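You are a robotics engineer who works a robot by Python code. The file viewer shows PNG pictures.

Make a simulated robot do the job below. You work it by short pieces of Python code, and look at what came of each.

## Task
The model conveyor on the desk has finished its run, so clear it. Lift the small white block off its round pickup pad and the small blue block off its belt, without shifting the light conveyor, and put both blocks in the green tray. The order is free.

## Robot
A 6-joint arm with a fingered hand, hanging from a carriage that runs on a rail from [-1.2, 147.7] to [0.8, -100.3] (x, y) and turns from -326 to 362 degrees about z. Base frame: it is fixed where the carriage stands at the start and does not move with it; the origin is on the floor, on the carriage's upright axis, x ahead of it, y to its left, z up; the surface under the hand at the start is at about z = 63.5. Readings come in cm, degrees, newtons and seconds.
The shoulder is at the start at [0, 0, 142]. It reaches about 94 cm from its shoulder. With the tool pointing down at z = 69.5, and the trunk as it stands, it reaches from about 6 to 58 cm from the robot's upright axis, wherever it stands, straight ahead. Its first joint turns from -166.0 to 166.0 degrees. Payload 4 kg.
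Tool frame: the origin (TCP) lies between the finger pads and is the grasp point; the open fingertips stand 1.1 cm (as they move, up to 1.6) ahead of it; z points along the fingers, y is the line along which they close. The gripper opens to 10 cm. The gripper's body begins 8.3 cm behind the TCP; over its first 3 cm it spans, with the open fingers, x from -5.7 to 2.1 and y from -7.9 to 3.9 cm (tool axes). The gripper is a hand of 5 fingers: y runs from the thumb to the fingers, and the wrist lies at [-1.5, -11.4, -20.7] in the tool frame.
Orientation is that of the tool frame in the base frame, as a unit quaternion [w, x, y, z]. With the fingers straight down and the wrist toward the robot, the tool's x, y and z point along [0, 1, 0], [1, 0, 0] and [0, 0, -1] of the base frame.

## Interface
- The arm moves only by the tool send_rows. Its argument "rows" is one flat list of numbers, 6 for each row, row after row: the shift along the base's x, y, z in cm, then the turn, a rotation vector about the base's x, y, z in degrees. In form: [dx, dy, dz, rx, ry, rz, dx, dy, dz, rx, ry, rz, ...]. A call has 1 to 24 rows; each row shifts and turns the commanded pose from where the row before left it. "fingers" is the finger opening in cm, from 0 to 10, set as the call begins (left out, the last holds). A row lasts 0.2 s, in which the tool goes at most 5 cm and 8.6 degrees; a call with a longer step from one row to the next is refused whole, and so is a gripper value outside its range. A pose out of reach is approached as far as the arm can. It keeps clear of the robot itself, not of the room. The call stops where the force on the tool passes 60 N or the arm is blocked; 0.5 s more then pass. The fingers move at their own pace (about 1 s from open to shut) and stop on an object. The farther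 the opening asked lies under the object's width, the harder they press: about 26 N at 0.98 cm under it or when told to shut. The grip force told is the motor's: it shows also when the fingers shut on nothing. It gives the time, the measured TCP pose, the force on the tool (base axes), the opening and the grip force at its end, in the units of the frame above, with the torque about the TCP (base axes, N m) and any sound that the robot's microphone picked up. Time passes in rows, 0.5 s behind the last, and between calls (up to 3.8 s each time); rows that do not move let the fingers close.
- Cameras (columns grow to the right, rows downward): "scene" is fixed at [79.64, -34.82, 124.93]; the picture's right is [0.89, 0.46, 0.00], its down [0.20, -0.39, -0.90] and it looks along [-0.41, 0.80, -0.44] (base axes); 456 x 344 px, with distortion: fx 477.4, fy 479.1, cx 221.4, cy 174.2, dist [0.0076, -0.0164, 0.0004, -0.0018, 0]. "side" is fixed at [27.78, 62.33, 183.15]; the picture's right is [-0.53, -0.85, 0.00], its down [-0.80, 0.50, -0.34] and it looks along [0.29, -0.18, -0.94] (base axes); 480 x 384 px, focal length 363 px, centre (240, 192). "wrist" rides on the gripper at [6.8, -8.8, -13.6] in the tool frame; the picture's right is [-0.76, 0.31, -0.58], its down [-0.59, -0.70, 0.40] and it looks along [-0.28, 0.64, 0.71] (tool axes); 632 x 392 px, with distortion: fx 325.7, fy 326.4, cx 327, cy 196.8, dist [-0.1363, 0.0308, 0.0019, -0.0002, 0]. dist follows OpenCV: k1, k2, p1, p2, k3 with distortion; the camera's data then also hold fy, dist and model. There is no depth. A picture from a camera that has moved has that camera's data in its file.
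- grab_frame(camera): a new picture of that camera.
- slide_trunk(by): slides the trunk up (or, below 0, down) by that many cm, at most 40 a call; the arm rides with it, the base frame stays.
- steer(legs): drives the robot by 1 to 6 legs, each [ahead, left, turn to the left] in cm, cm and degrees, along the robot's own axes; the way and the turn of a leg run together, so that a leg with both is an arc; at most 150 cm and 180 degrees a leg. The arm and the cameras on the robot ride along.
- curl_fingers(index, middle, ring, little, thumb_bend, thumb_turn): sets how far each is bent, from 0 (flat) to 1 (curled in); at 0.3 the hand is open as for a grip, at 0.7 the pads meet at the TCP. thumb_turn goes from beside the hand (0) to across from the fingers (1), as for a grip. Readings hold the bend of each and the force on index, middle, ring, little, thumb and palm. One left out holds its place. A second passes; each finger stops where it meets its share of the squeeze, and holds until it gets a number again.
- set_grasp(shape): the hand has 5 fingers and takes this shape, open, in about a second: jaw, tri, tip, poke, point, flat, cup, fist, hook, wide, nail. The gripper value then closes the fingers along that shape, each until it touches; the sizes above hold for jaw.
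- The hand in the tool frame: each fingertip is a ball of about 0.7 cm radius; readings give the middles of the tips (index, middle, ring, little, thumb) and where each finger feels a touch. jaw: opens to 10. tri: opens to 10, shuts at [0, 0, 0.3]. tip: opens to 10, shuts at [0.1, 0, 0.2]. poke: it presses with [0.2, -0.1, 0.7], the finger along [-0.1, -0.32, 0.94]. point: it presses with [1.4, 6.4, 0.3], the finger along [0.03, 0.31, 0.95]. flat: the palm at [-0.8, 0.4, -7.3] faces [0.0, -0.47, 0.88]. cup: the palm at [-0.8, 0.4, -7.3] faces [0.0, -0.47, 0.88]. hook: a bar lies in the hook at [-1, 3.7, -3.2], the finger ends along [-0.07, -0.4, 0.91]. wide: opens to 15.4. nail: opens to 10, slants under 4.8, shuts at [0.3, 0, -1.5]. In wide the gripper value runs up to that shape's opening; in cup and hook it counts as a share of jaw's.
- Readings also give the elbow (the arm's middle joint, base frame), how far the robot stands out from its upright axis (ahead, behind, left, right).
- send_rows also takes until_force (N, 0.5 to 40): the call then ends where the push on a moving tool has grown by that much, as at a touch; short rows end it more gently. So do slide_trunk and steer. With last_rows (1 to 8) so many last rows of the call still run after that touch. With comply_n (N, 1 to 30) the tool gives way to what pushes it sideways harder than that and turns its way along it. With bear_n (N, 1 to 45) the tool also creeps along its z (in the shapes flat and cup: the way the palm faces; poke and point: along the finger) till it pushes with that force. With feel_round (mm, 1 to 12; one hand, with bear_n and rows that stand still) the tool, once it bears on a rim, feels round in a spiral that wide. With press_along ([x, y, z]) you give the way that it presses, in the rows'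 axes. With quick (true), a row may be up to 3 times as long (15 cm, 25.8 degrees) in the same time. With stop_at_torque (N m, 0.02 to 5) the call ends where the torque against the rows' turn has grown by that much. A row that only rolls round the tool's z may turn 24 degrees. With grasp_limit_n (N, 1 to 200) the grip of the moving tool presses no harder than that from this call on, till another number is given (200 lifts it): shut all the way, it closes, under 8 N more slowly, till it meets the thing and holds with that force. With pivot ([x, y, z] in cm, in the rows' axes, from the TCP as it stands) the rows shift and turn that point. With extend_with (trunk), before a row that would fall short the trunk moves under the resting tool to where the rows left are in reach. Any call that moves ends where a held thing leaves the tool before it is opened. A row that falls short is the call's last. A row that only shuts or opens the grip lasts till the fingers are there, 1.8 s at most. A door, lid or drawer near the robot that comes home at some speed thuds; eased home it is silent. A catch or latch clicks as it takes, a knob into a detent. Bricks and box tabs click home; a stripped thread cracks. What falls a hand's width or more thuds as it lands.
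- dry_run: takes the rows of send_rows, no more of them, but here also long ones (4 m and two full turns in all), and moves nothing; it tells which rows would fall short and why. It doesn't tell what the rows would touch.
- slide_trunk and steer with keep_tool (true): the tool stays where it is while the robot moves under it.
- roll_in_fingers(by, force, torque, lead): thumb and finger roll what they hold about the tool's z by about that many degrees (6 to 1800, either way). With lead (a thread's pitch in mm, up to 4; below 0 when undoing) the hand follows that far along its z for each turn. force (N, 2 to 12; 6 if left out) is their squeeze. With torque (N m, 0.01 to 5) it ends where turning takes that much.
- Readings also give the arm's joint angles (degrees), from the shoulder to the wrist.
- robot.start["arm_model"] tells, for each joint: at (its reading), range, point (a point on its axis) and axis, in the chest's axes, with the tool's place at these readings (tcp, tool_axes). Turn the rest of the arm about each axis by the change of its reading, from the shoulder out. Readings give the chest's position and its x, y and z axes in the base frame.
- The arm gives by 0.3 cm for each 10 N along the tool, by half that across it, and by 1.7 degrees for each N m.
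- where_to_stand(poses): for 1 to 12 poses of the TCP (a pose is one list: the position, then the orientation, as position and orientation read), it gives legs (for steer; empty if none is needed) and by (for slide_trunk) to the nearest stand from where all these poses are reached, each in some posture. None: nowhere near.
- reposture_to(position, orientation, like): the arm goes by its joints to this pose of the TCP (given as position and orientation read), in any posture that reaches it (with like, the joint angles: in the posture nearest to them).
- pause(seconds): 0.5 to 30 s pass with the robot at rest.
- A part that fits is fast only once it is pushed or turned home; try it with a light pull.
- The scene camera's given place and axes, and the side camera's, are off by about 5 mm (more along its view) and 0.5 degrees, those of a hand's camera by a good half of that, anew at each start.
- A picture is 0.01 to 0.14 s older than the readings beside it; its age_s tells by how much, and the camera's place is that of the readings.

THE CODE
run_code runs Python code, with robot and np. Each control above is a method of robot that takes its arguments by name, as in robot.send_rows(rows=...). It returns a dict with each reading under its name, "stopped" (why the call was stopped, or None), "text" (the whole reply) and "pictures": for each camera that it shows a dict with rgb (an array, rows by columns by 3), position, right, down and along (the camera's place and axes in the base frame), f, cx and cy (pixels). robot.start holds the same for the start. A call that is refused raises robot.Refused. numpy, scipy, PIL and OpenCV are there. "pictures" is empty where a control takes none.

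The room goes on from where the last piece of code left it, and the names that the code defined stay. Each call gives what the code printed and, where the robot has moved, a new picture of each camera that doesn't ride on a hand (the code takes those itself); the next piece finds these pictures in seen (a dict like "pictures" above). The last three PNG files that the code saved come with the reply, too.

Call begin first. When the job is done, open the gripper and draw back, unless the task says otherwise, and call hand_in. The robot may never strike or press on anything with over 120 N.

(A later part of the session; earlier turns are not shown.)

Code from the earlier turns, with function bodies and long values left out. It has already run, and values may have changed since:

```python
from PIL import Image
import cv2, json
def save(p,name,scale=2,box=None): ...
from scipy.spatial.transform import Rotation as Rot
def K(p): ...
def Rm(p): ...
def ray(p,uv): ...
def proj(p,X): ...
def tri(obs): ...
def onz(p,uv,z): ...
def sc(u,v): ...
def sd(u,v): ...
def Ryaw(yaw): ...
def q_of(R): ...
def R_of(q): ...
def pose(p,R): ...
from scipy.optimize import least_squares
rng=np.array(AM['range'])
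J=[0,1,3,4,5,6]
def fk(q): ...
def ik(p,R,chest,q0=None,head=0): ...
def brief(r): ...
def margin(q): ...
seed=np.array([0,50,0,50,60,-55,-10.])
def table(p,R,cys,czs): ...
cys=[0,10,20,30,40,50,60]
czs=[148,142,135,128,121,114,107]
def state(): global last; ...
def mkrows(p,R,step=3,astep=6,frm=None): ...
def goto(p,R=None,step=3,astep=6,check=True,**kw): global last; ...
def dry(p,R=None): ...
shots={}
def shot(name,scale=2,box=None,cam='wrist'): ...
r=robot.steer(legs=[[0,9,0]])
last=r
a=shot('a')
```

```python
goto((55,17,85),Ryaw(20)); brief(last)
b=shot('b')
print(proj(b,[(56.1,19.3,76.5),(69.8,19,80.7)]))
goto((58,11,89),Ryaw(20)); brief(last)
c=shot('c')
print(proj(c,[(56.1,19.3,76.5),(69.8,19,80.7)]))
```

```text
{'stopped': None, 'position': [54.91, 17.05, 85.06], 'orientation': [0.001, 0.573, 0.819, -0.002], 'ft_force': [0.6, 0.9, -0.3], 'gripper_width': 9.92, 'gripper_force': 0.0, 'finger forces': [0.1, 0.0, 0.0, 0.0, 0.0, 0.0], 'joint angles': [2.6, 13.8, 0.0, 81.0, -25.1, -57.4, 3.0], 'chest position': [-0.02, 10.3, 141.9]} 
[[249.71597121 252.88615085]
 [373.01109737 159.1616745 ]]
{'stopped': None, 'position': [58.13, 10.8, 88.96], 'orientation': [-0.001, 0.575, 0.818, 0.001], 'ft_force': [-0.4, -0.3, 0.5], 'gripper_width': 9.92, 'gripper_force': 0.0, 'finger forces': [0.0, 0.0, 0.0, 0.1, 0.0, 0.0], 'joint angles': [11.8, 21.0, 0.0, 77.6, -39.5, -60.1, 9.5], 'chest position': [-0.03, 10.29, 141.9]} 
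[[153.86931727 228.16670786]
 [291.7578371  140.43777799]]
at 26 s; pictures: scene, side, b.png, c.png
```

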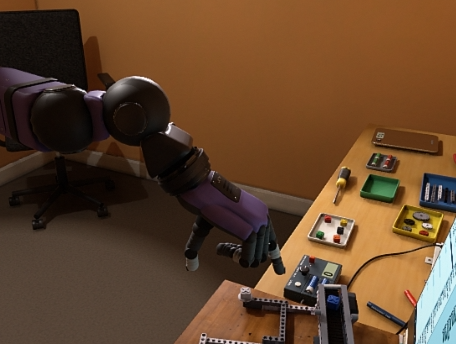

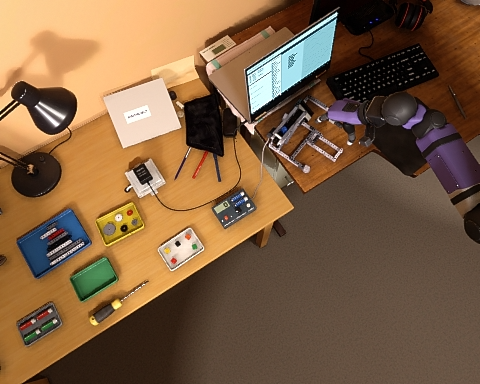

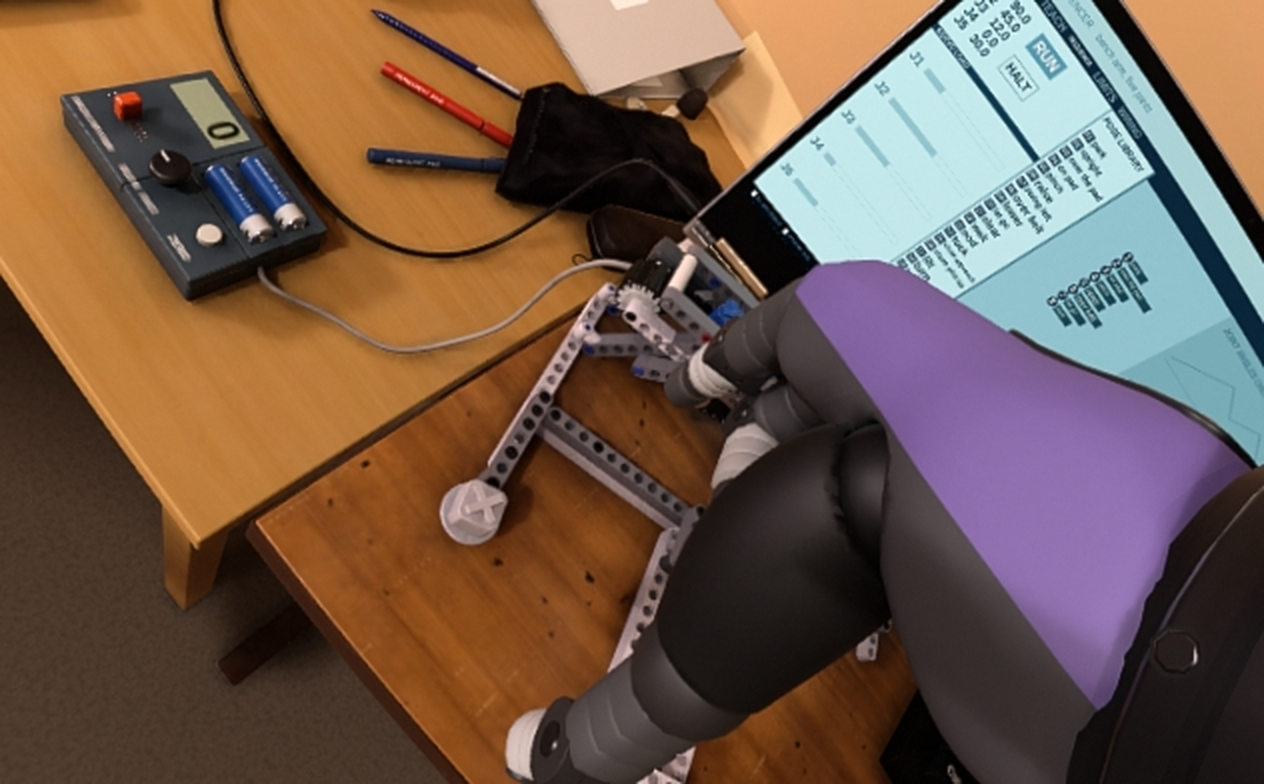

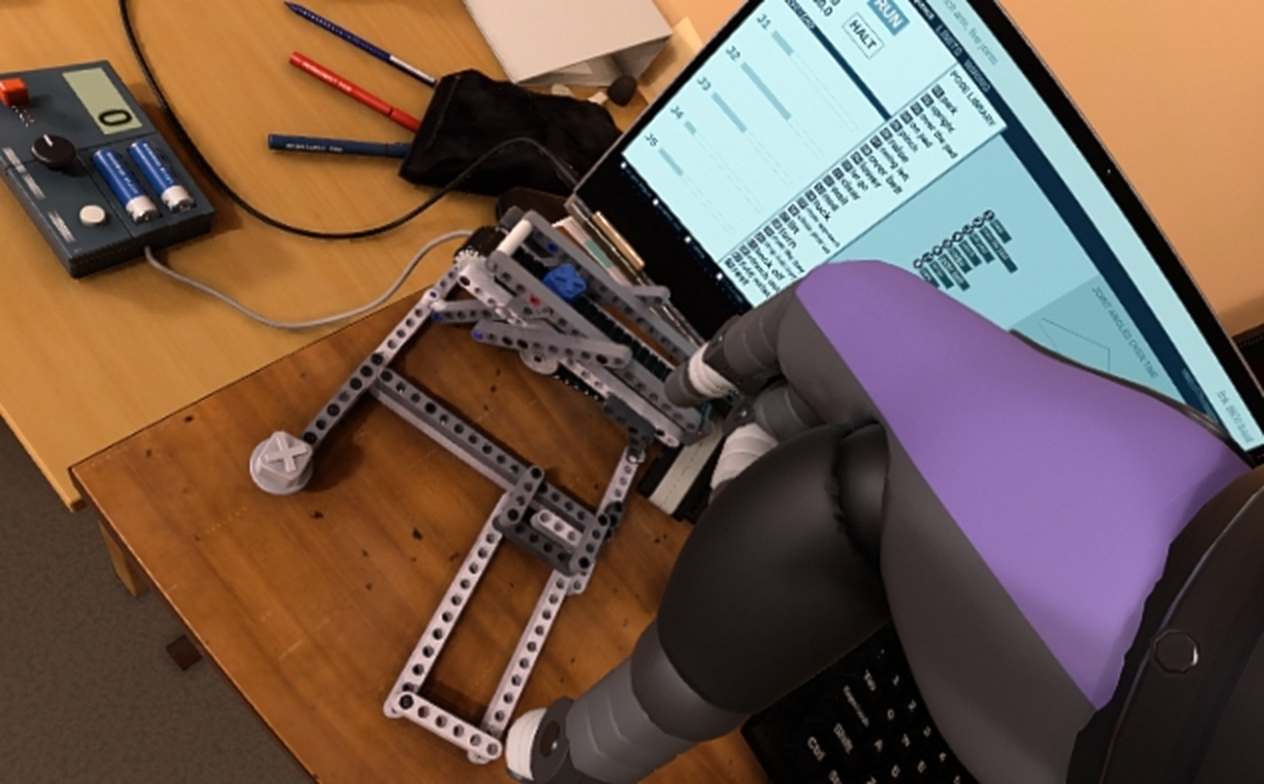

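```python
def crop(p,c,half,scale):
    x0,y0=int(round(c[0]))-half,int(round(c[1]))-half
    im=Image.fromarray(p['rgb']).crop((x0,y0,x0+2*half,y0+2*half)).resize((2*half*scale,)*2,Image.BICUBIC)
    return im,(x0,y0,scale)
def montage(items,name,half=24,scale=12,gamma=1.0):
    ims=[];infos=[]
    for p,c in items:
        im,info=crop(p,c,half,scale);ims.append(np.array(im));infos.append(info)
    M=np.hstack(ims)
    if gamma!=1: M=(255*(M/255.)**gamma).astype(np.uint8)
    Image.fromarray(M).save(name); w=2*half*scale
    def back(u,v):
        i=int(u//w);x0,y0,s=infos[i]; return items[i][0],(x0+(u-i*w+.5)/s-.5,y0+(v+.5)/s-.5)
    return back
bw=montage([(a,(292,325)),(b,(237,255)),(c,(141,230))],'m1.png',22,12)
save(c,'m2.png',8,(205,90,375,240))
```

```text
at 26 s; pictures: m1.png, m2.png
```

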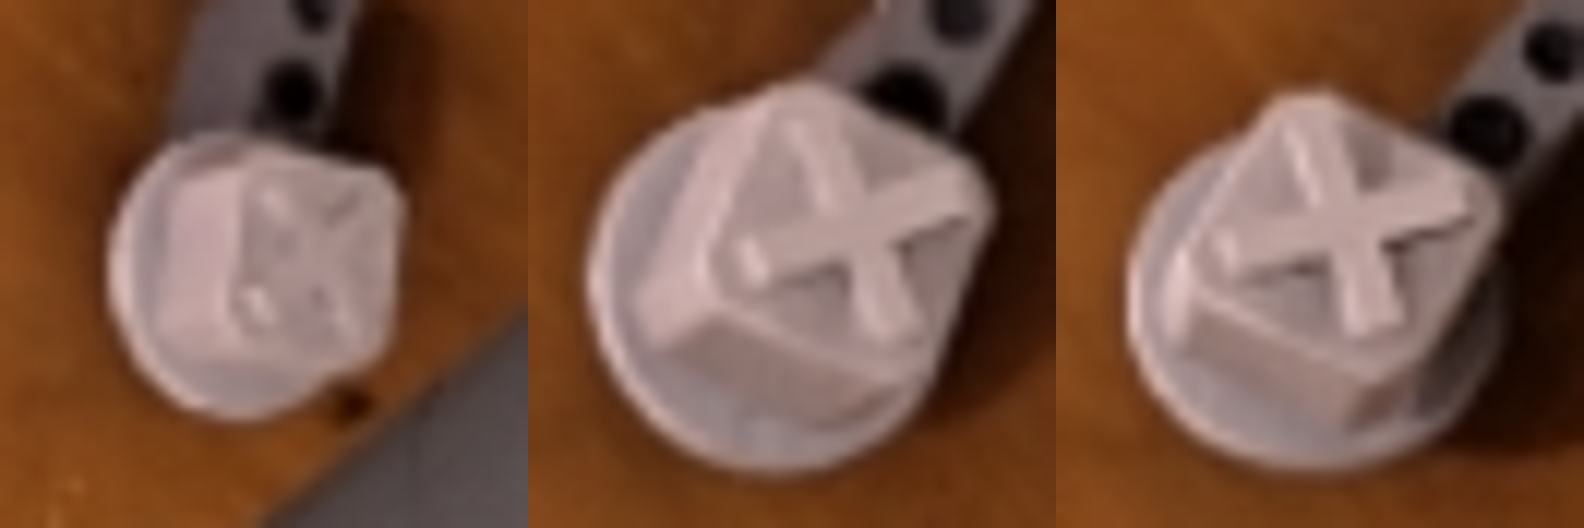

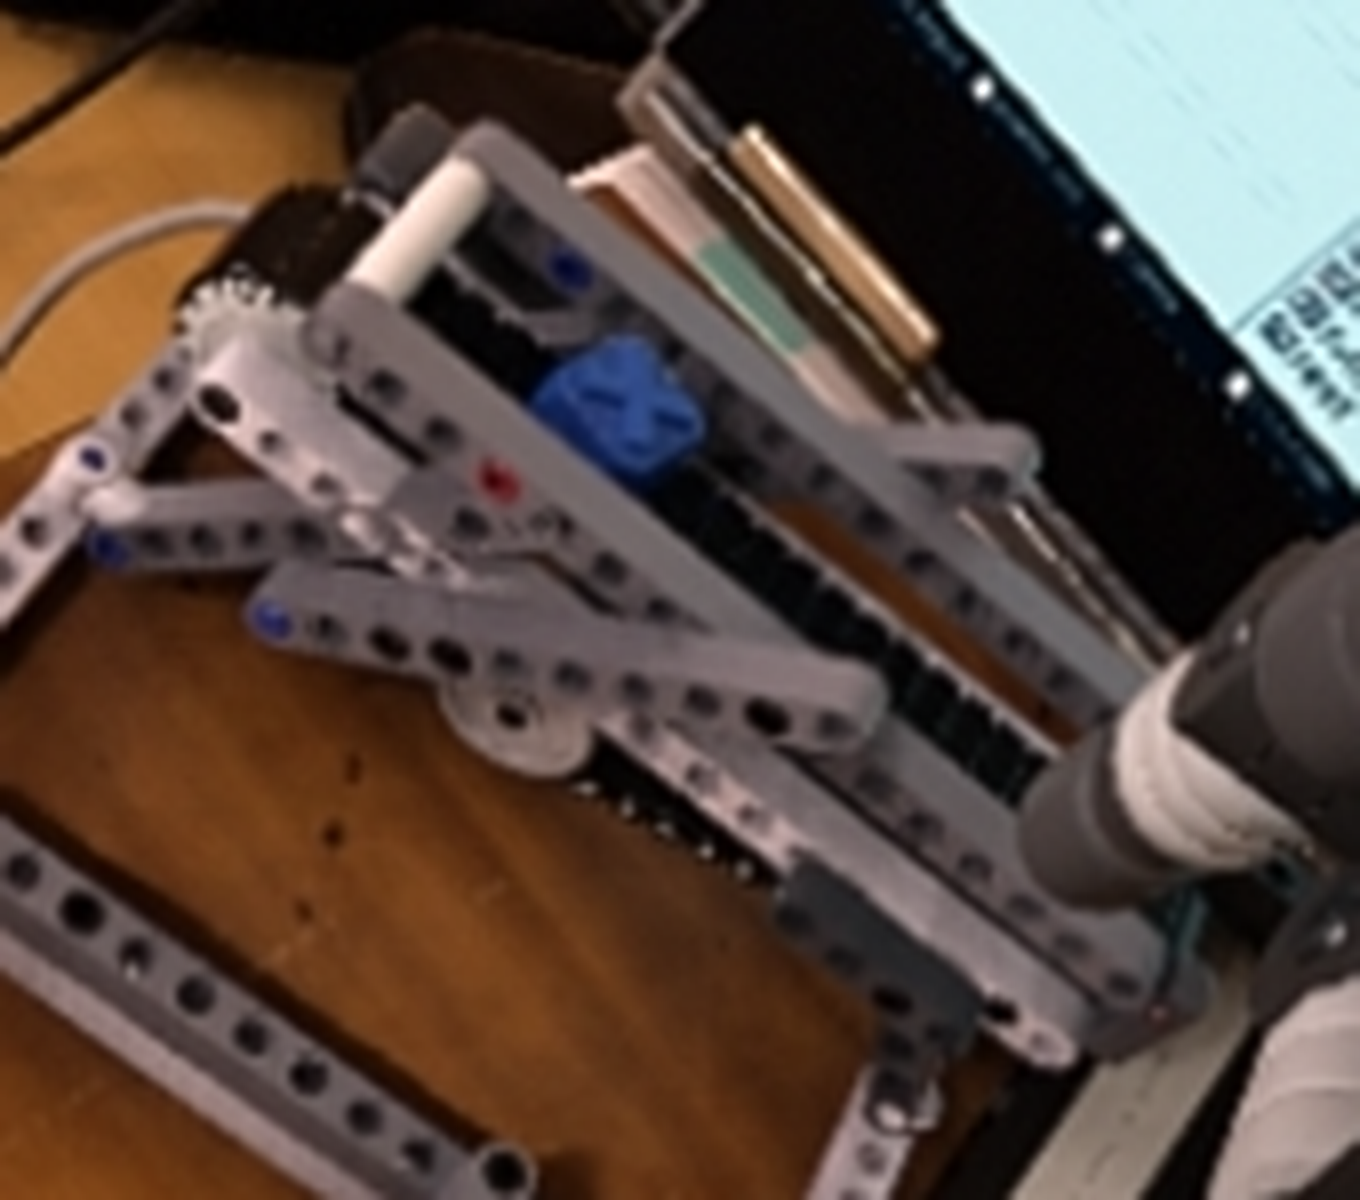

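```python
X,res=tri([bw(312,255),bw(855,235),bw(1347,225)]);print('Xcentre',X,res)
print('bc',tri([bw(855,235),bw(1347,225)]))
print('ab',tri([bw(312,255),bw(855,235)]))
for nm,pp in [('tipA',[(265,197),(797,130),(1300,125)]),('tipB',[(252,302),(750,257),(1228,250)]),('tipC',[(345,325),(895,322),(1375,318)]),('tipD',[(365,195),(960,197),(1460,200)])]:
    print(nm,tri([bw(*u) for u in pp]))
print('padcentre',tri([bw(243,277),bw(775,285),bw(1320,300)]))
print('hole',tri([bw(293,92),bw(905,103),bw(1487,132)]))
print('hole2',tri([bw(313,5),bw(958,15),bw(1553,50)]))
z=X[2]-0.2
for u in [(805,85),(997,185),(915,390),(700,293)]: print(onz(*bw(*u),z))
for u in [(1295,85),(1510,185),(1385,380),(1180,275)]: print(onz(*bw(*u),z))
print('vertical edge', tri([bw(225,345),bw(707,297),bw(1190,280)]),tri([bw(175,345),bw(655,340),bw(1175,337)]))
```

```text
Xcentre [55.38 19.76 76.96] [0.02, 0.03, 0.02]
bc (array([55.32, 19.73, 77.11]), [0.0, 0.0])
ab (array([55.45, 19.72, 76.84]), [0.0, 0.0])
tipA (array([55.45, 20.43, 77.1 ]), [0.0, 0.01, 0.01])
tipB (array([54.72, 20.01, 77.01]), [0.03, 0.02, 0.04])
tipC (array([55.18, 19.18, 76.94]), [0.05, 0.06, 0.02])
tipD (array([56.13, 19.55, 76.83]), [0.04, 0.06, 0.06])
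padcentre (array([55.34, 19.73, 75.78]), [0.03, 0.04, 0.05])
hole (array([56.94, 20.15, 75.6 ]), [0.04, 0.01, 0.04])
hole2 (array([57.66, 20.4 , 75.59]), [0.05, 0.0, 0.05])
[55.84 20.63 76.76]
[56.47 19.41 76.76]
[55.18 18.77 76.76]
[54.47 20.02 76.76]
[55.69 20.76 76.76]
[56.41 19.49 76.76]
[55.04 18.84 76.76]
[54.42 20.08 76.76]
vertical edge (array([54.4 , 19.98, 76.9 ]), [0.03, 0.02, 0.01]) (array([54.45, 19.96, 75.9 ]), [0.05, 0.01, 0.05])
at 26 s; pictures: none, as the robot has not moved
```

```python
def Rt(yaw,tx=0,ty=0): # tilt about tool x / tool y
    return Ryaw(yaw)*Rot.from_euler('xy',[tx,ty],degrees=True)
views=[((58,14,90),Rt(55)),((55,14,89),Rt(40,15,0)),((54,16,88),Rt(10,-15,10)),((54,19,88),Rt(-15,0,-15)),((53,19,87),Rt(-35,10,0)),((52,18,86),Rt(-5,20,15))]
ch=np.array(last['chest position'])
for p,R in views: print(ik(np.array(p,float),R,ch,last['joint angles']))
```

```text
(array([ 15. ,  36.3,   0. ,  54.2, -70.6, -53.2,   0.8]), 0.0)
(array([  9.1,  31.6,   0. ,  65.3, -65. , -71.8,  16.9]), 0.0)
(array([  7.5,   4.1,   0. ,  91.5, -27.3, -42.3,  15.8]), 0.0)
(array([-28.3,  23.2,   0. ,  72.7,  69.1, -52.9, -32.7]), 0.0)
(array([-23.5,  25. ,   0. ,  71.7,  71.3, -65.9, -14.2]), 0.0)
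(array([  6.9,  22.2,   0. ,  73.5, -53.4, -71.3,  54.6]), 0.0)
at 26 s; pictures: none, as the robot has not moved
```

```python
order=[0,1,5,2,3,4]
for i in order:
    p,R=views[i]
    goto(p,R); state(); print(i,last['position'],last['joint angles'],last['ft_force'])
    s=shot('v%d'%i,1)
M=np.vstack([np.hstack([shots['v%d'%i]['rgb'] for i in r_]) for r_ in ((0,1),(2,3),(4,5))])
Image.fromarray(M).save('m1.png')
import os
for i in range(6): os.remove('v%d.png'%i)
```

```text
0 [58.12, 13.97, 90.07] [15.1, 36.8, 0.0, 53.2, -70.3, -52.8, 0.0] [-0.7, -1.3, -0.3]
1 [55.0, 13.91, 88.95] [9.2, 31.7, 0.0, 64.8, -64.3, -71.5, 16.1] [-0.1, 0.4, 0.1]
5 [52.13, 18.1, 85.93] [6.8, 22.3, 0.0, 73.1, -52.7, -71.2, 54.2] [0.3, 0.1, -0.2]
2 [53.92, 16.0, 88.2] [7.6, 4.1, 0.0, 91.6, -27.3, -42.6, 15.8] [-0.5, -0.3, -0.1]
3 [53.9, 18.97, 87.68] [-28.2, 22.9, 0.0, 72.5, 68.2, -52.7, -32.0] [-0.2, -0.2, 1.3]
4 [53.1, 18.86, 87.2] [-23.2, 25.3, 0.0, 71.3, 71.2, -66.0, -14.3] [0.1, -0.3, -0.5]
at 39 s; pictures: scene, side, m1.png
```

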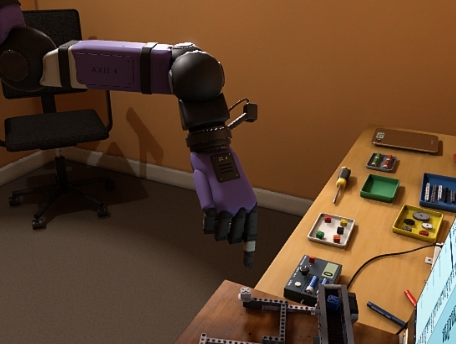

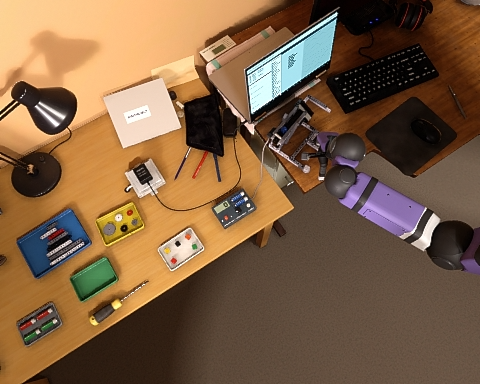

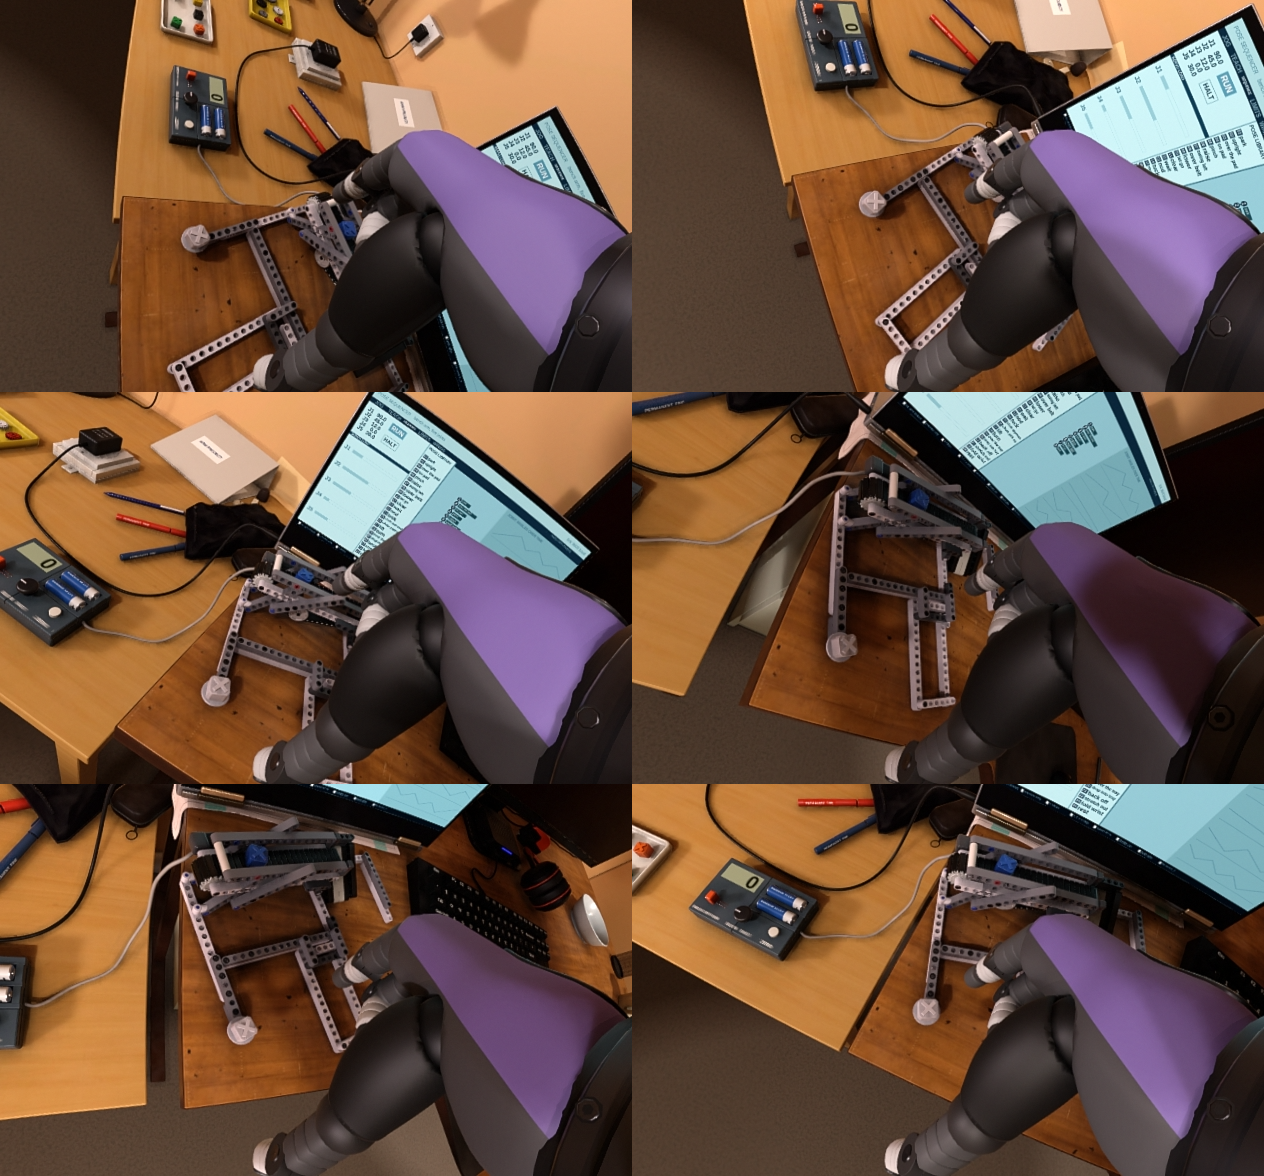

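```python
import itertools,time
from scipy.sparse import lil_matrix
sift=cv2.SIFT_create(contrastThreshold=0.02)
hm=np.full((392,632),255,np.uint8)
cv2.fillPoly(hm,[np.array([(240,392),(245,350),(300,320),(325,280),(345,240),(325,200),(335,170),(405,122),(445,122),(515,158),(600,190),(632,220),(632,392)])],0)
def feats(p):
    if 'kp' not in p:
        g=cv2.cvtColor(p['rgb'],cv2.COLOR_RGB2GRAY); g=cv2.resize(g,None,fx=2,fy=2,interpolation=cv2.INTER_CUBIC)
        kp,de=sift.detectAndCompute(g,cv2.resize(hm,None,fx=2,fy=2,interpolation=cv2.INTER_NEAREST))
        uv=(np.array([k.pt for k in kp])-0.25+.5)/2-.5
        n=cv2.undistortPointsIter(uv[:,None],K(p),np.array(p['dist']),None,None,(3,100,1e-9))[:,0]
        de=np.sqrt(de/de.sum(1,keepdims=True))
        p['kp']=(uv,np.c_[n,np.ones(len(n))],de.astype(np.float32))
    return p['kp']
def pairres(o1,v1,o2,v2):
    n=np.cross(v1,v2);nn=np.linalg.norm(n,axis=1);b=o2-o1
    dist=(n@b)/nn
    t1=np.einsum('ij,ij->i',np.cross(b,v2),n)/nn**2;t2=np.einsum('ij,ij->i',np.cross(b,v1),n)/nn**2
    return dist/np.sqrt(t1**2+t2**2)*326,t1,t2
def unit(v): return v/np.linalg.norm(v,axis=-1,keepdims=True)
def matches(names):
    out=[]
    for i,j in itertools.combinations(range(len(names)),2):
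        p,q=shots[names[i]],shots[names[j]]
        if np.linalg.norm(p['position']-q['position'])<2: continue
        u1,n1,d1=feats(p);u2,n2,d2=feats(q)
        m=cv2.BFMatcher().knnMatch(d1,d2,k=2)
        g=np.array([(x.queryIdx,x.trainIdx) for x,y in m if x.distance<0.72*y.distance])
        if len(g)==0: continue
        A,B=unit(n1[g[:,0]]),unit(n2[g[:,1]])
        r,t1,t2=pairres(p['position'],A@Rm(p),q['position'],B@Rm(q))
        ok=(abs(r)<5)&(t1>10)&(t2>10)&(t1<120)
        if ok.sum()>=6: out.append((i,j,A[ok],B[ok]))
    return out
def ortho(M):
    u,s,vt=np.linalg.svd(M);return u@vt
def campose(p,he,e=np.zeros(6)):
    R0=ortho(Rm(p).T)
    return p['position']+R0@he[:3]+e[:3], Rot.from_rotvec(np.radians(e[3:])).as_matrix()@R0@Rot.from_rotvec(np.radians(he[3:])).as_matrix()
def calib(names,sp=0.04,sr=0.08):
    ms=matches(names);print(len(ms),sum(len(m[2]) for m in ms))
    def f(x,raw=False):
        cp=[campose(shots[n],x[:6],x[6+6*i:12+6*i]) for i,n in enumerate(names)]
        r=np.concatenate([pairres(cp[i][0],A@cp[i][1].T,cp[j][0],B@cp[j][1].T)[0] for i,j,A,B in ms])
        if raw: return r
        r=r/0.25; r=np.sign(r)*np.sqrt(np.log1p(r**2))*0.6
        return np.r_[r,x[:3]/0.3,x[3:6]/0.3,(x[6:].reshape(-1,6)/np.array([sp]*3+[sr]*3)).ravel()]
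    x=np.zeros(6+6*len(names));print('before',np.median(abs(f(x,True))))
    def f0(x): return np.r_[np.sign(f(x,True))*np.sqrt(2*(np.sqrt(1+f(x,True)**2)-1)),f(x)[-len(x):]]
    x=least_squares(f0,x,max_nfev=15).x
    s=least_squares(f,x,max_nfev=40);x=s.x
    print('after',np.median(abs(f(x,True))),'he',x[:6].round(3),'sd',np.sqrt(np.diag(np.linalg.inv(s.jac.T@s.jac)))[:6].round(3))
    print(x[6:].reshape(-1,6).round(2))
    return x[:6],{n:x[6+6*i:12+6*i] for i,n in enumerate(names)}
names=['a','b','c']+['v%d'%i for i in range(6)]
t=time.time();HE,EE=calib(names);print(time.time()-t)
```

```text
36 5792
before 0.7243428661588529
after 0.10713565170404998 he [ 0.484 -0.378 -0.378  0.089  0.244  0.065] sd [0.049 0.042 0.081 0.078 0.068 0.09 ]
[[-0.02  0.03 -0.04  0.04  0.06 -0.11]
 [-0.01  0.03  0.01 -0.03  0.04  0.01]
 [-0.04  0.08  0.03 -0.02 -0.04  0.  ]
 [ 0.03 -0.04 -0.   -0.01 -0.02 -0.11]
 [ 0.02 -0.02  0.03  0.05 -0.03  0.04]
 [-0.02 -0.05  0.01  0.05 -0.03  0.07]
 [ 0.03 -0.04  0.03 -0.05 -0.02  0.04]
 [ 0.    0.   -0.02 -0.    0.03  0.04]
 [ 0.01 -0.01 -0.04  0.03  0.01  0.02]]
42.157130002975464
at 39 s; pictures: none, as the robot has not moved
```

```python
def cor(p,e=None):
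    o,R=campose(p,HE,np.zeros(6) if e is None else e); q=dict(p); q['position']=o;q['right'],q['down'],q['along']=R.T; return q
C={n:cor(shots[n],EE[n]) for n in names}
a_,b_,c_=C['a'],C['b'],C['c']
bw=montage([(a_,(292,325)),(b_,(237,255)),(c_,(141,230))],'m1.png',22,12)
Xw,res=tri([bw(312,255),bw(855,235),bw(1347,225)]);print('Xcentre',Xw,res)
print('padcentre',tri([bw(243,277),bw(775,285),bw(1320,300)]))
print('hole',tri([bw(293,92),bw(905,103),bw(1487,132)]))
print('vertical edge', tri([bw(225,345),bw(707,297),bw(1190,280)]),tri([bw(175,345),bw(655,340),bw(1175,337)]))
def boxpts(c,yaw,w,h,pitch=0):
    R=Rot.from_euler('ZY',[yaw,pitch],degrees=True).as_matrix()
    return np.array([np.array(c)+R@np.array([sx*w/2,sy*w/2,-sz*h]) for sz in (0,1) for sx,sy in ((1,1),(1,-1),(-1,-1),(-1,1))])
BE=[(0,1),(1,2),(2,3),(3,0),(4,5),(5,6),(6,7),(7,4),(0,4),(1,5),(2,6),(3,7)]
def overlay(ps,centre,segs,name,half=20,scale=10,cols=3,gamma=1.,dots=()):
    ims=[]
    for p in ps:
        im,(x0,y0,s)=crop(p,proj(p,centre)[0],half,scale); im=np.array(im); im=(255*(im/255.)**gamma).astype(np.uint8)
        T=lambda X: tuple(int(round(v)) for v in (proj(p,X)[0]-(x0,y0)+.5)*s-.5)
        for A,B in segs: cv2.line(im,T(A),T(B),(0,255,0),1,cv2.LINE_AA)
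        for A in dots: cv2.circle(im,T(A),3,(255,0,0),-1)
        ims.append(im)
    while len(ims)%cols: ims.append(np.zeros_like(ims[0]))
    Image.fromarray(np.vstack([np.hstack(ims[i:i+cols]) for i in range(0,len(ims),cols)])).save(name)
bp=boxpts(Xw-[0,0,0.18],27,1.58,1.1)
overlay([C[n] for n in names],Xw,[(bp[i],bp[j]) for i,j in BE],'m1.png',dots=[Xw])
```

```text
Xcentre [55.58 19.79 77.81] [0.03, 0.03, 0.04]
padcentre (array([55.54, 19.76, 76.63]), [0.02, 0.03, 0.02])
hole (array([57.13, 20.17, 76.47]), [0.01, 0.01, 0.01])
vertical edge (array([54.6 , 20.02, 77.75]), [0.07, 0.02, 0.05]) (array([54.65, 19.99, 76.75]), [0.01, 0.01, 0.01])
at 39 s; pictures: m1.png
```

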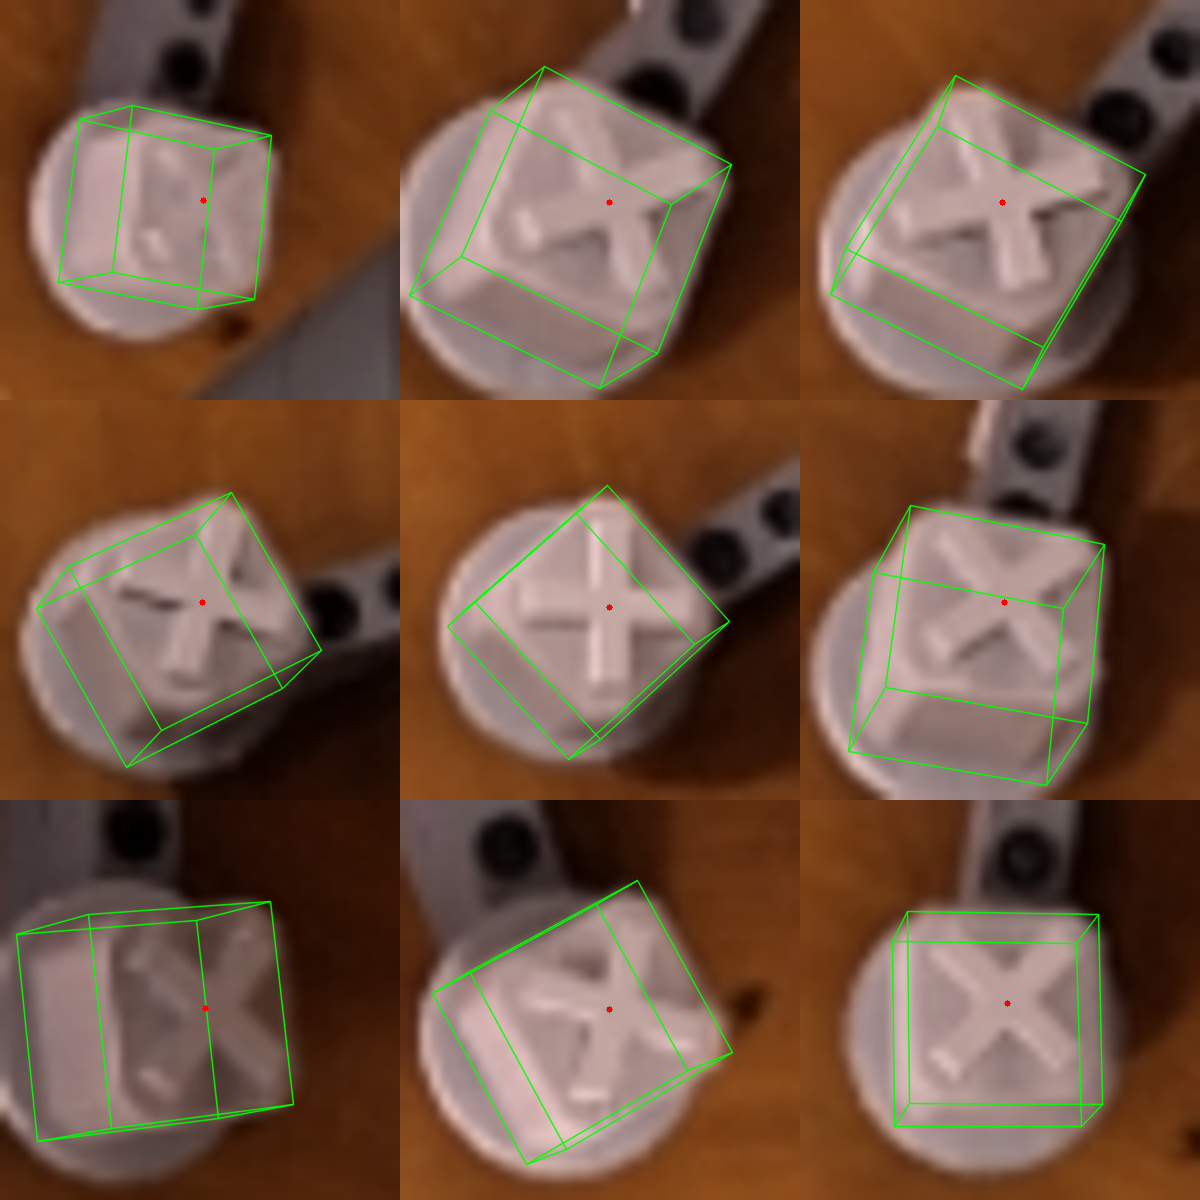

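```python
def tipsW(s): return np.array(s['position'])+R_of(s['orientation']).apply(np.array(s['fingertips']))
goto((55.6,19.8,83),Ryaw(27),fingers=3.2); state(); brief(last); print(last['fingertips'])
d=shot('d'); 
def drawtips(p,s,im,x0,y0,sc_,col):
    for T in tipsW(s)[[0,4]]:
        uv=(proj(p,T)[0]-(x0,y0)+.5)*sc_-.5; r=0.7/np.linalg.norm(T-p['position'])*p['f']*sc_
        cv2.circle(im,tuple(int(v) for v in uv),int(r),col,1,cv2.LINE_AA)
im,(x0,y0,s_)=crop(d,(320,265),70,8); im=np.array(im); im=(255*(im/255.)**.7).astype(np.uint8)
drawtips(d,last,im,x0,y0,s_,(255,0,0));drawtips(cor(d),last,im,x0,y0,s_,(0,255,0))
Image.fromarray(im).save('m1.png')
sc1=robot.grab_frame(camera='scene')['pictures']['scene']
im,(x0,y0,s_)=crop(sc1,(245,275),40,12); im=np.array(im); im=(255*(im/255.)**.7).astype(np.uint8)
drawtips(sc1,last,im,x0,y0,s_,(255,0,0))
uv=(proj(sc1,Xw)[0]-(x0,y0)+.5)*s_-.5; cv2.circle(im,tuple(int(v) for v in uv),4,(255,0,0),-1)
Image.fromarray(im).save('m2.png')
```

```text
{'stopped': None, 'position': [55.42, 20.02, 82.86], 'orientation': [-0.003, 0.521, 0.854, 0.001], 'ft_force': [0.2, 0.1, -0.2], 'gripper_width': 3.24, 'gripper_force': 0.1, 'finger forces': [0.1, 0.1, 0.0, 0.1, 0.1, 0.0], 'joint angles': [0.9, 16.9, 0.0, 72.7, -28.2, -52.7, 0.1], 'chest position': [-0.02, 10.29, 141.9]} 
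[[-0.07, 2.28, 0.4], [-0.87, -1.22, -3.16], [-2.34, -1.68, -4.09], [-3.28, -1.54, -4.88], [0.05, -2.36, 0.21]]
at 42 s; pictures: scene, side, d.png, m1.png, m2.png
```

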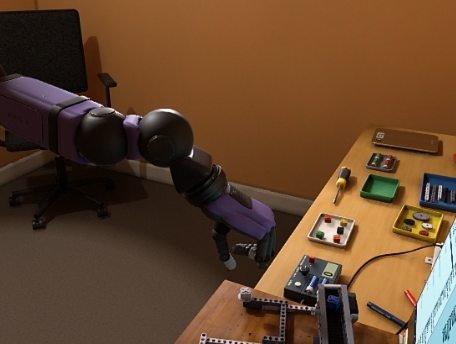

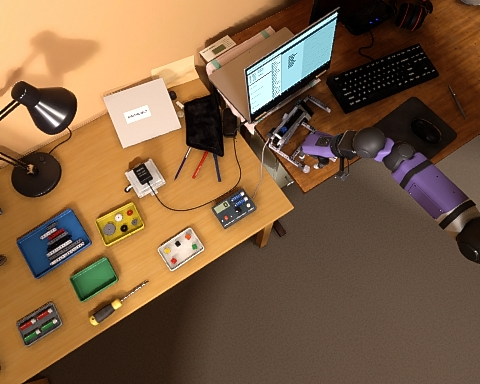

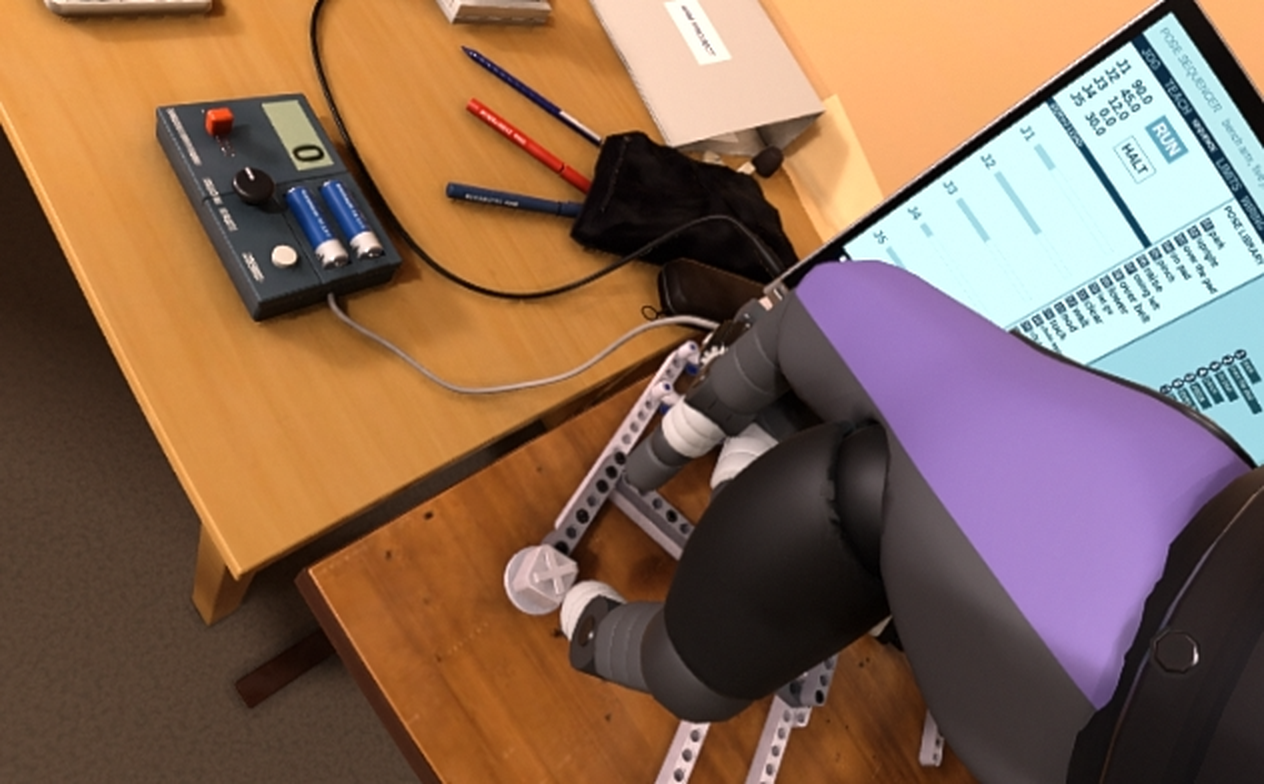

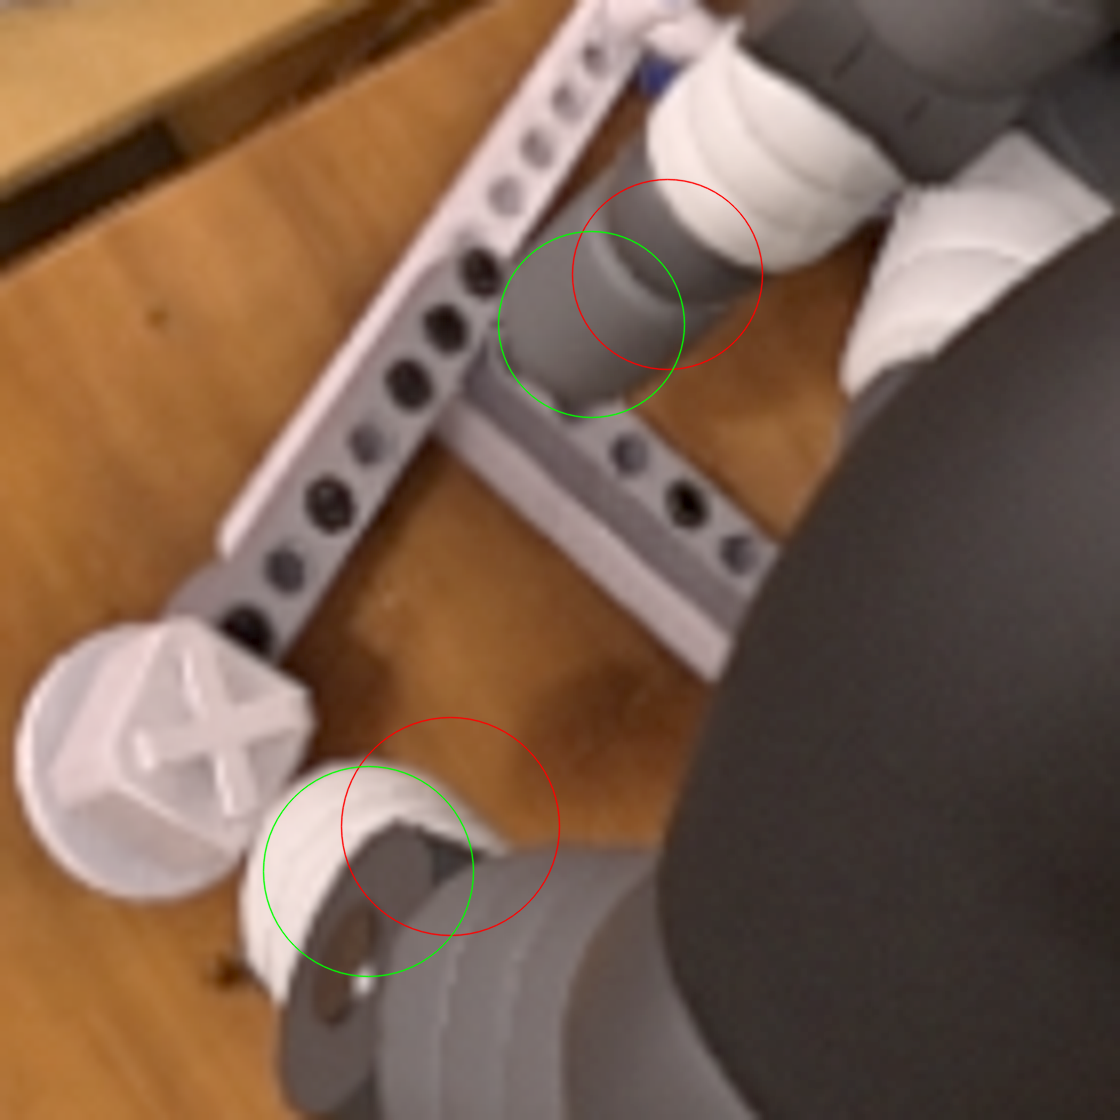

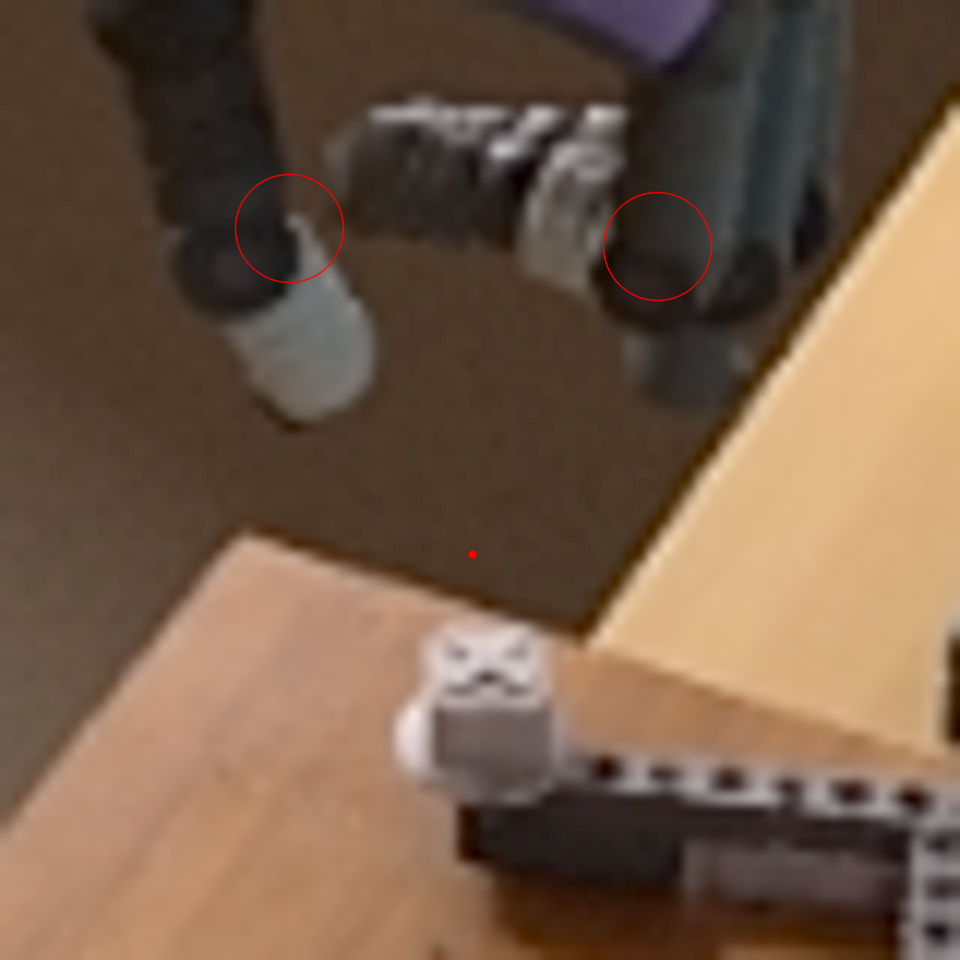

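```python
def settle(p,R,tol=0.05,n=3,**kw):
    for i in range(n):
        goto(p,R,**kw); 
        if last['stopped']: break
        state()
        e=np.array(p)-last['position']; ea=np.degrees((R*R_of(last['orientation']).inv()).magnitude())
        if np.linalg.norm(e)<tol and ea<0.6: break
    print('pos',last['position'],'err',e.round(2),round(ea,2),'F',last['ft_force'],last['finger forces'],'w',last['gripper_width'])
def look(centre,segs,name='m1.png',half=50,sc_=7,gamma=.75):
    w=cor(robot.grab_frame(camera='wrist')['pictures']['wrist']); s=robot.grab_frame(camera='scene')['pictures']['scene']
    out=[]
    im,(x0,y0,k)=crop(w,proj(w,centre)[0],half,sc_); im=(255*(np.array(im)/255.)**gamma).astype(np.uint8)
    T=lambda X: tuple(int(round(v)) for v in (proj(w,X)[0]-(x0,y0)+.5)*k-.5)
    for A,B in segs: cv2.line(im,T(A),T(B),(0,255,0),1,cv2.LINE_AA)
    drawtips(w,last,im,x0,y0,k,(255,255,0)); out.append(im)
    im,_=crop(s,proj(s,centre)[0]+(1,6),half//2,sc_*2); out.append((255*(np.array(im)/255.)**gamma).astype(np.uint8))
    Image.fromarray(np.hstack(out)).save(name); return w,s
wsegs=[(bp[i],bp[j]) for i,j in BE[:4]]
Rw=Ryaw(27)
goto((55.6,19.8,80.5),Rw,step=1,fingers=2.8)
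settle((55.61,19.81,79.2),Rw,step=0.5)
print(tipsW(last)[[0,4]].round(2),last['fingertips'])
w1,s1=look(Xw,wsegs)
```

```text
pos [55.63, 19.75, 79.08] err [-0.02  0.06  0.12] 0.34 F [-0.1, -0.6, 0.7] [0.0, 0.0, 0.0, 0.1, 0.0, 0.1] w 2.59
[[57.57 20.73 78.68]
 [53.71 18.77 78.81]] [[-0.01, 2.17, 0.4], [-0.88, -1.23, -3.36], [-2.34, -1.68, -4.09], [-3.38, -1.66, -4.86], [0.01, -2.16, 0.27]]
at 47 s; pictures: scene, side, m1.png
```

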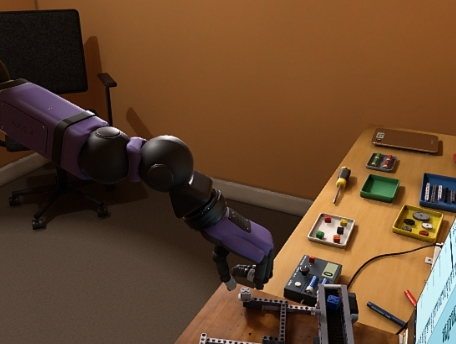

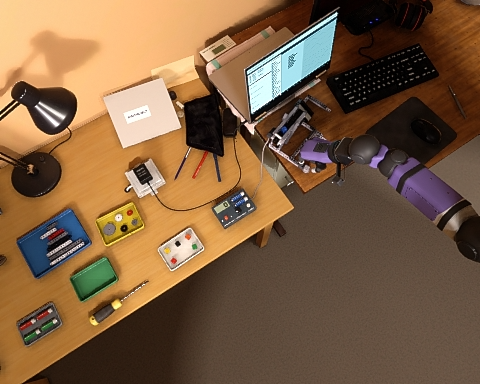

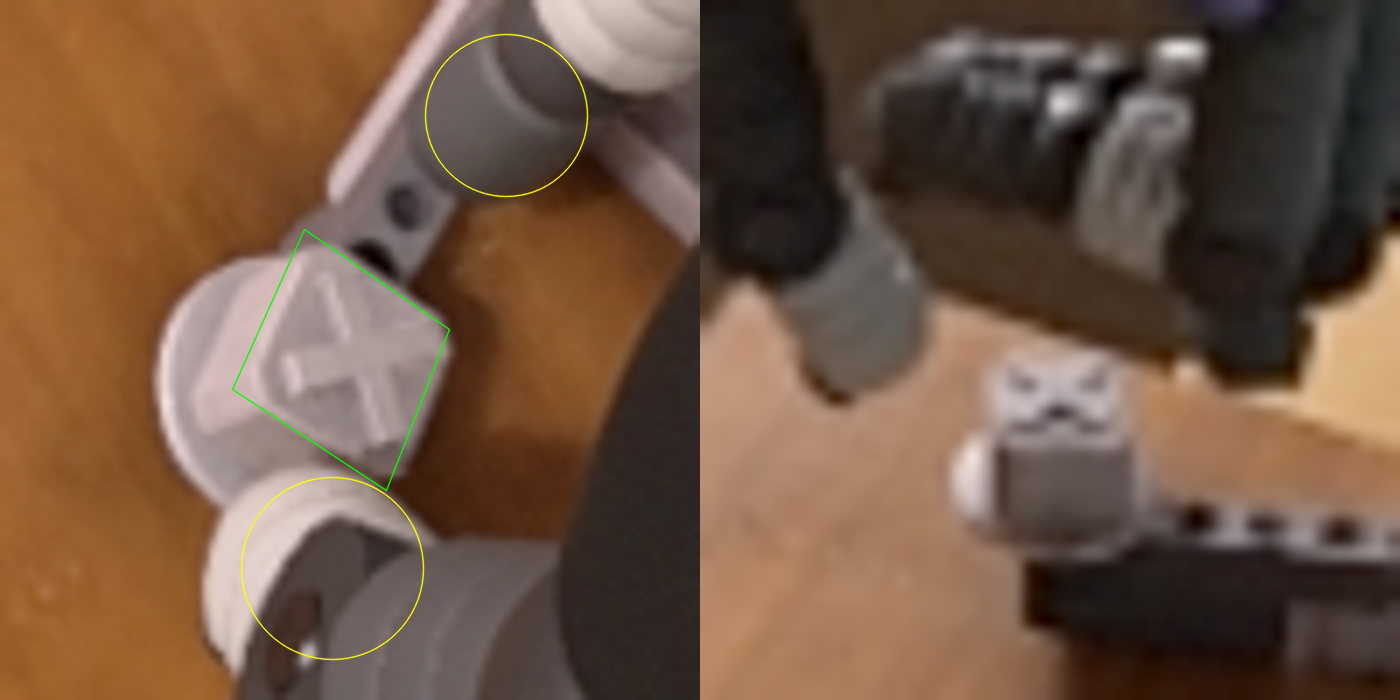

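```python
def nudge(d,n=1,rv=(0,0,0),hold=2,**kw):
    global last
    last=robot.send_rows(rows=list(map(float,np.r_[d,rv]/n))*n+[0]*6*hold,**kw)
    print(last['stopped'],last['position'],'F',last['ft_force'],last['finger forces'],'w',last['gripper_width'],last['gripper_force'],{k:v for k,v in last.items() if 'touch' in k or 'sound' in k})
    return last
for dz in (-0.6,-0.3,-0.2,-0.12):
    nudge((0,0.01,dz),2)
    if max(last['finger forces'])>0.3: break
print(tipsW(last)[[0,4]].round(2),last['fingertips'])
w1,s1=look(Xw,wsegs)
```

```text
None [55.56, 19.68, 78.55] F [0.2, -0.5, 0.5] [0.1, 0.0, 0.0, 0.1, 0.0, 0.0] w 2.59 0.1 {}
None [55.57, 19.72, 78.43] F [0.1, 0.1, 0.2] [0.0, 0.0, 0.1, 0.1, 0.1, 0.0] w 2.59 0.0 {}
None [55.57, 19.75, 78.2] F [-0.3, 0.3, -0.4] [0.1, 0.0, 0.0, 0.0, 0.1, 0.0] w 2.59 0.0 {}
None [55.7, 19.85, 77.92] F [0.3, 0.5, 1.2] [0.0, 0.1, 0.1, 0.0, 0.0, 0.0] w 2.59 0.1 {}
[[57.64 20.83 77.52]
 [53.78 18.87 77.65]] [[-0.01, 2.17, 0.4], [-0.88, -1.23, -3.36], [-2.34, -1.68, -4.09], [-3.38, -1.66, -4.86], [0.01, -2.16, 0.27]]
at 50 s; pictures: scene, side, m1.png
```

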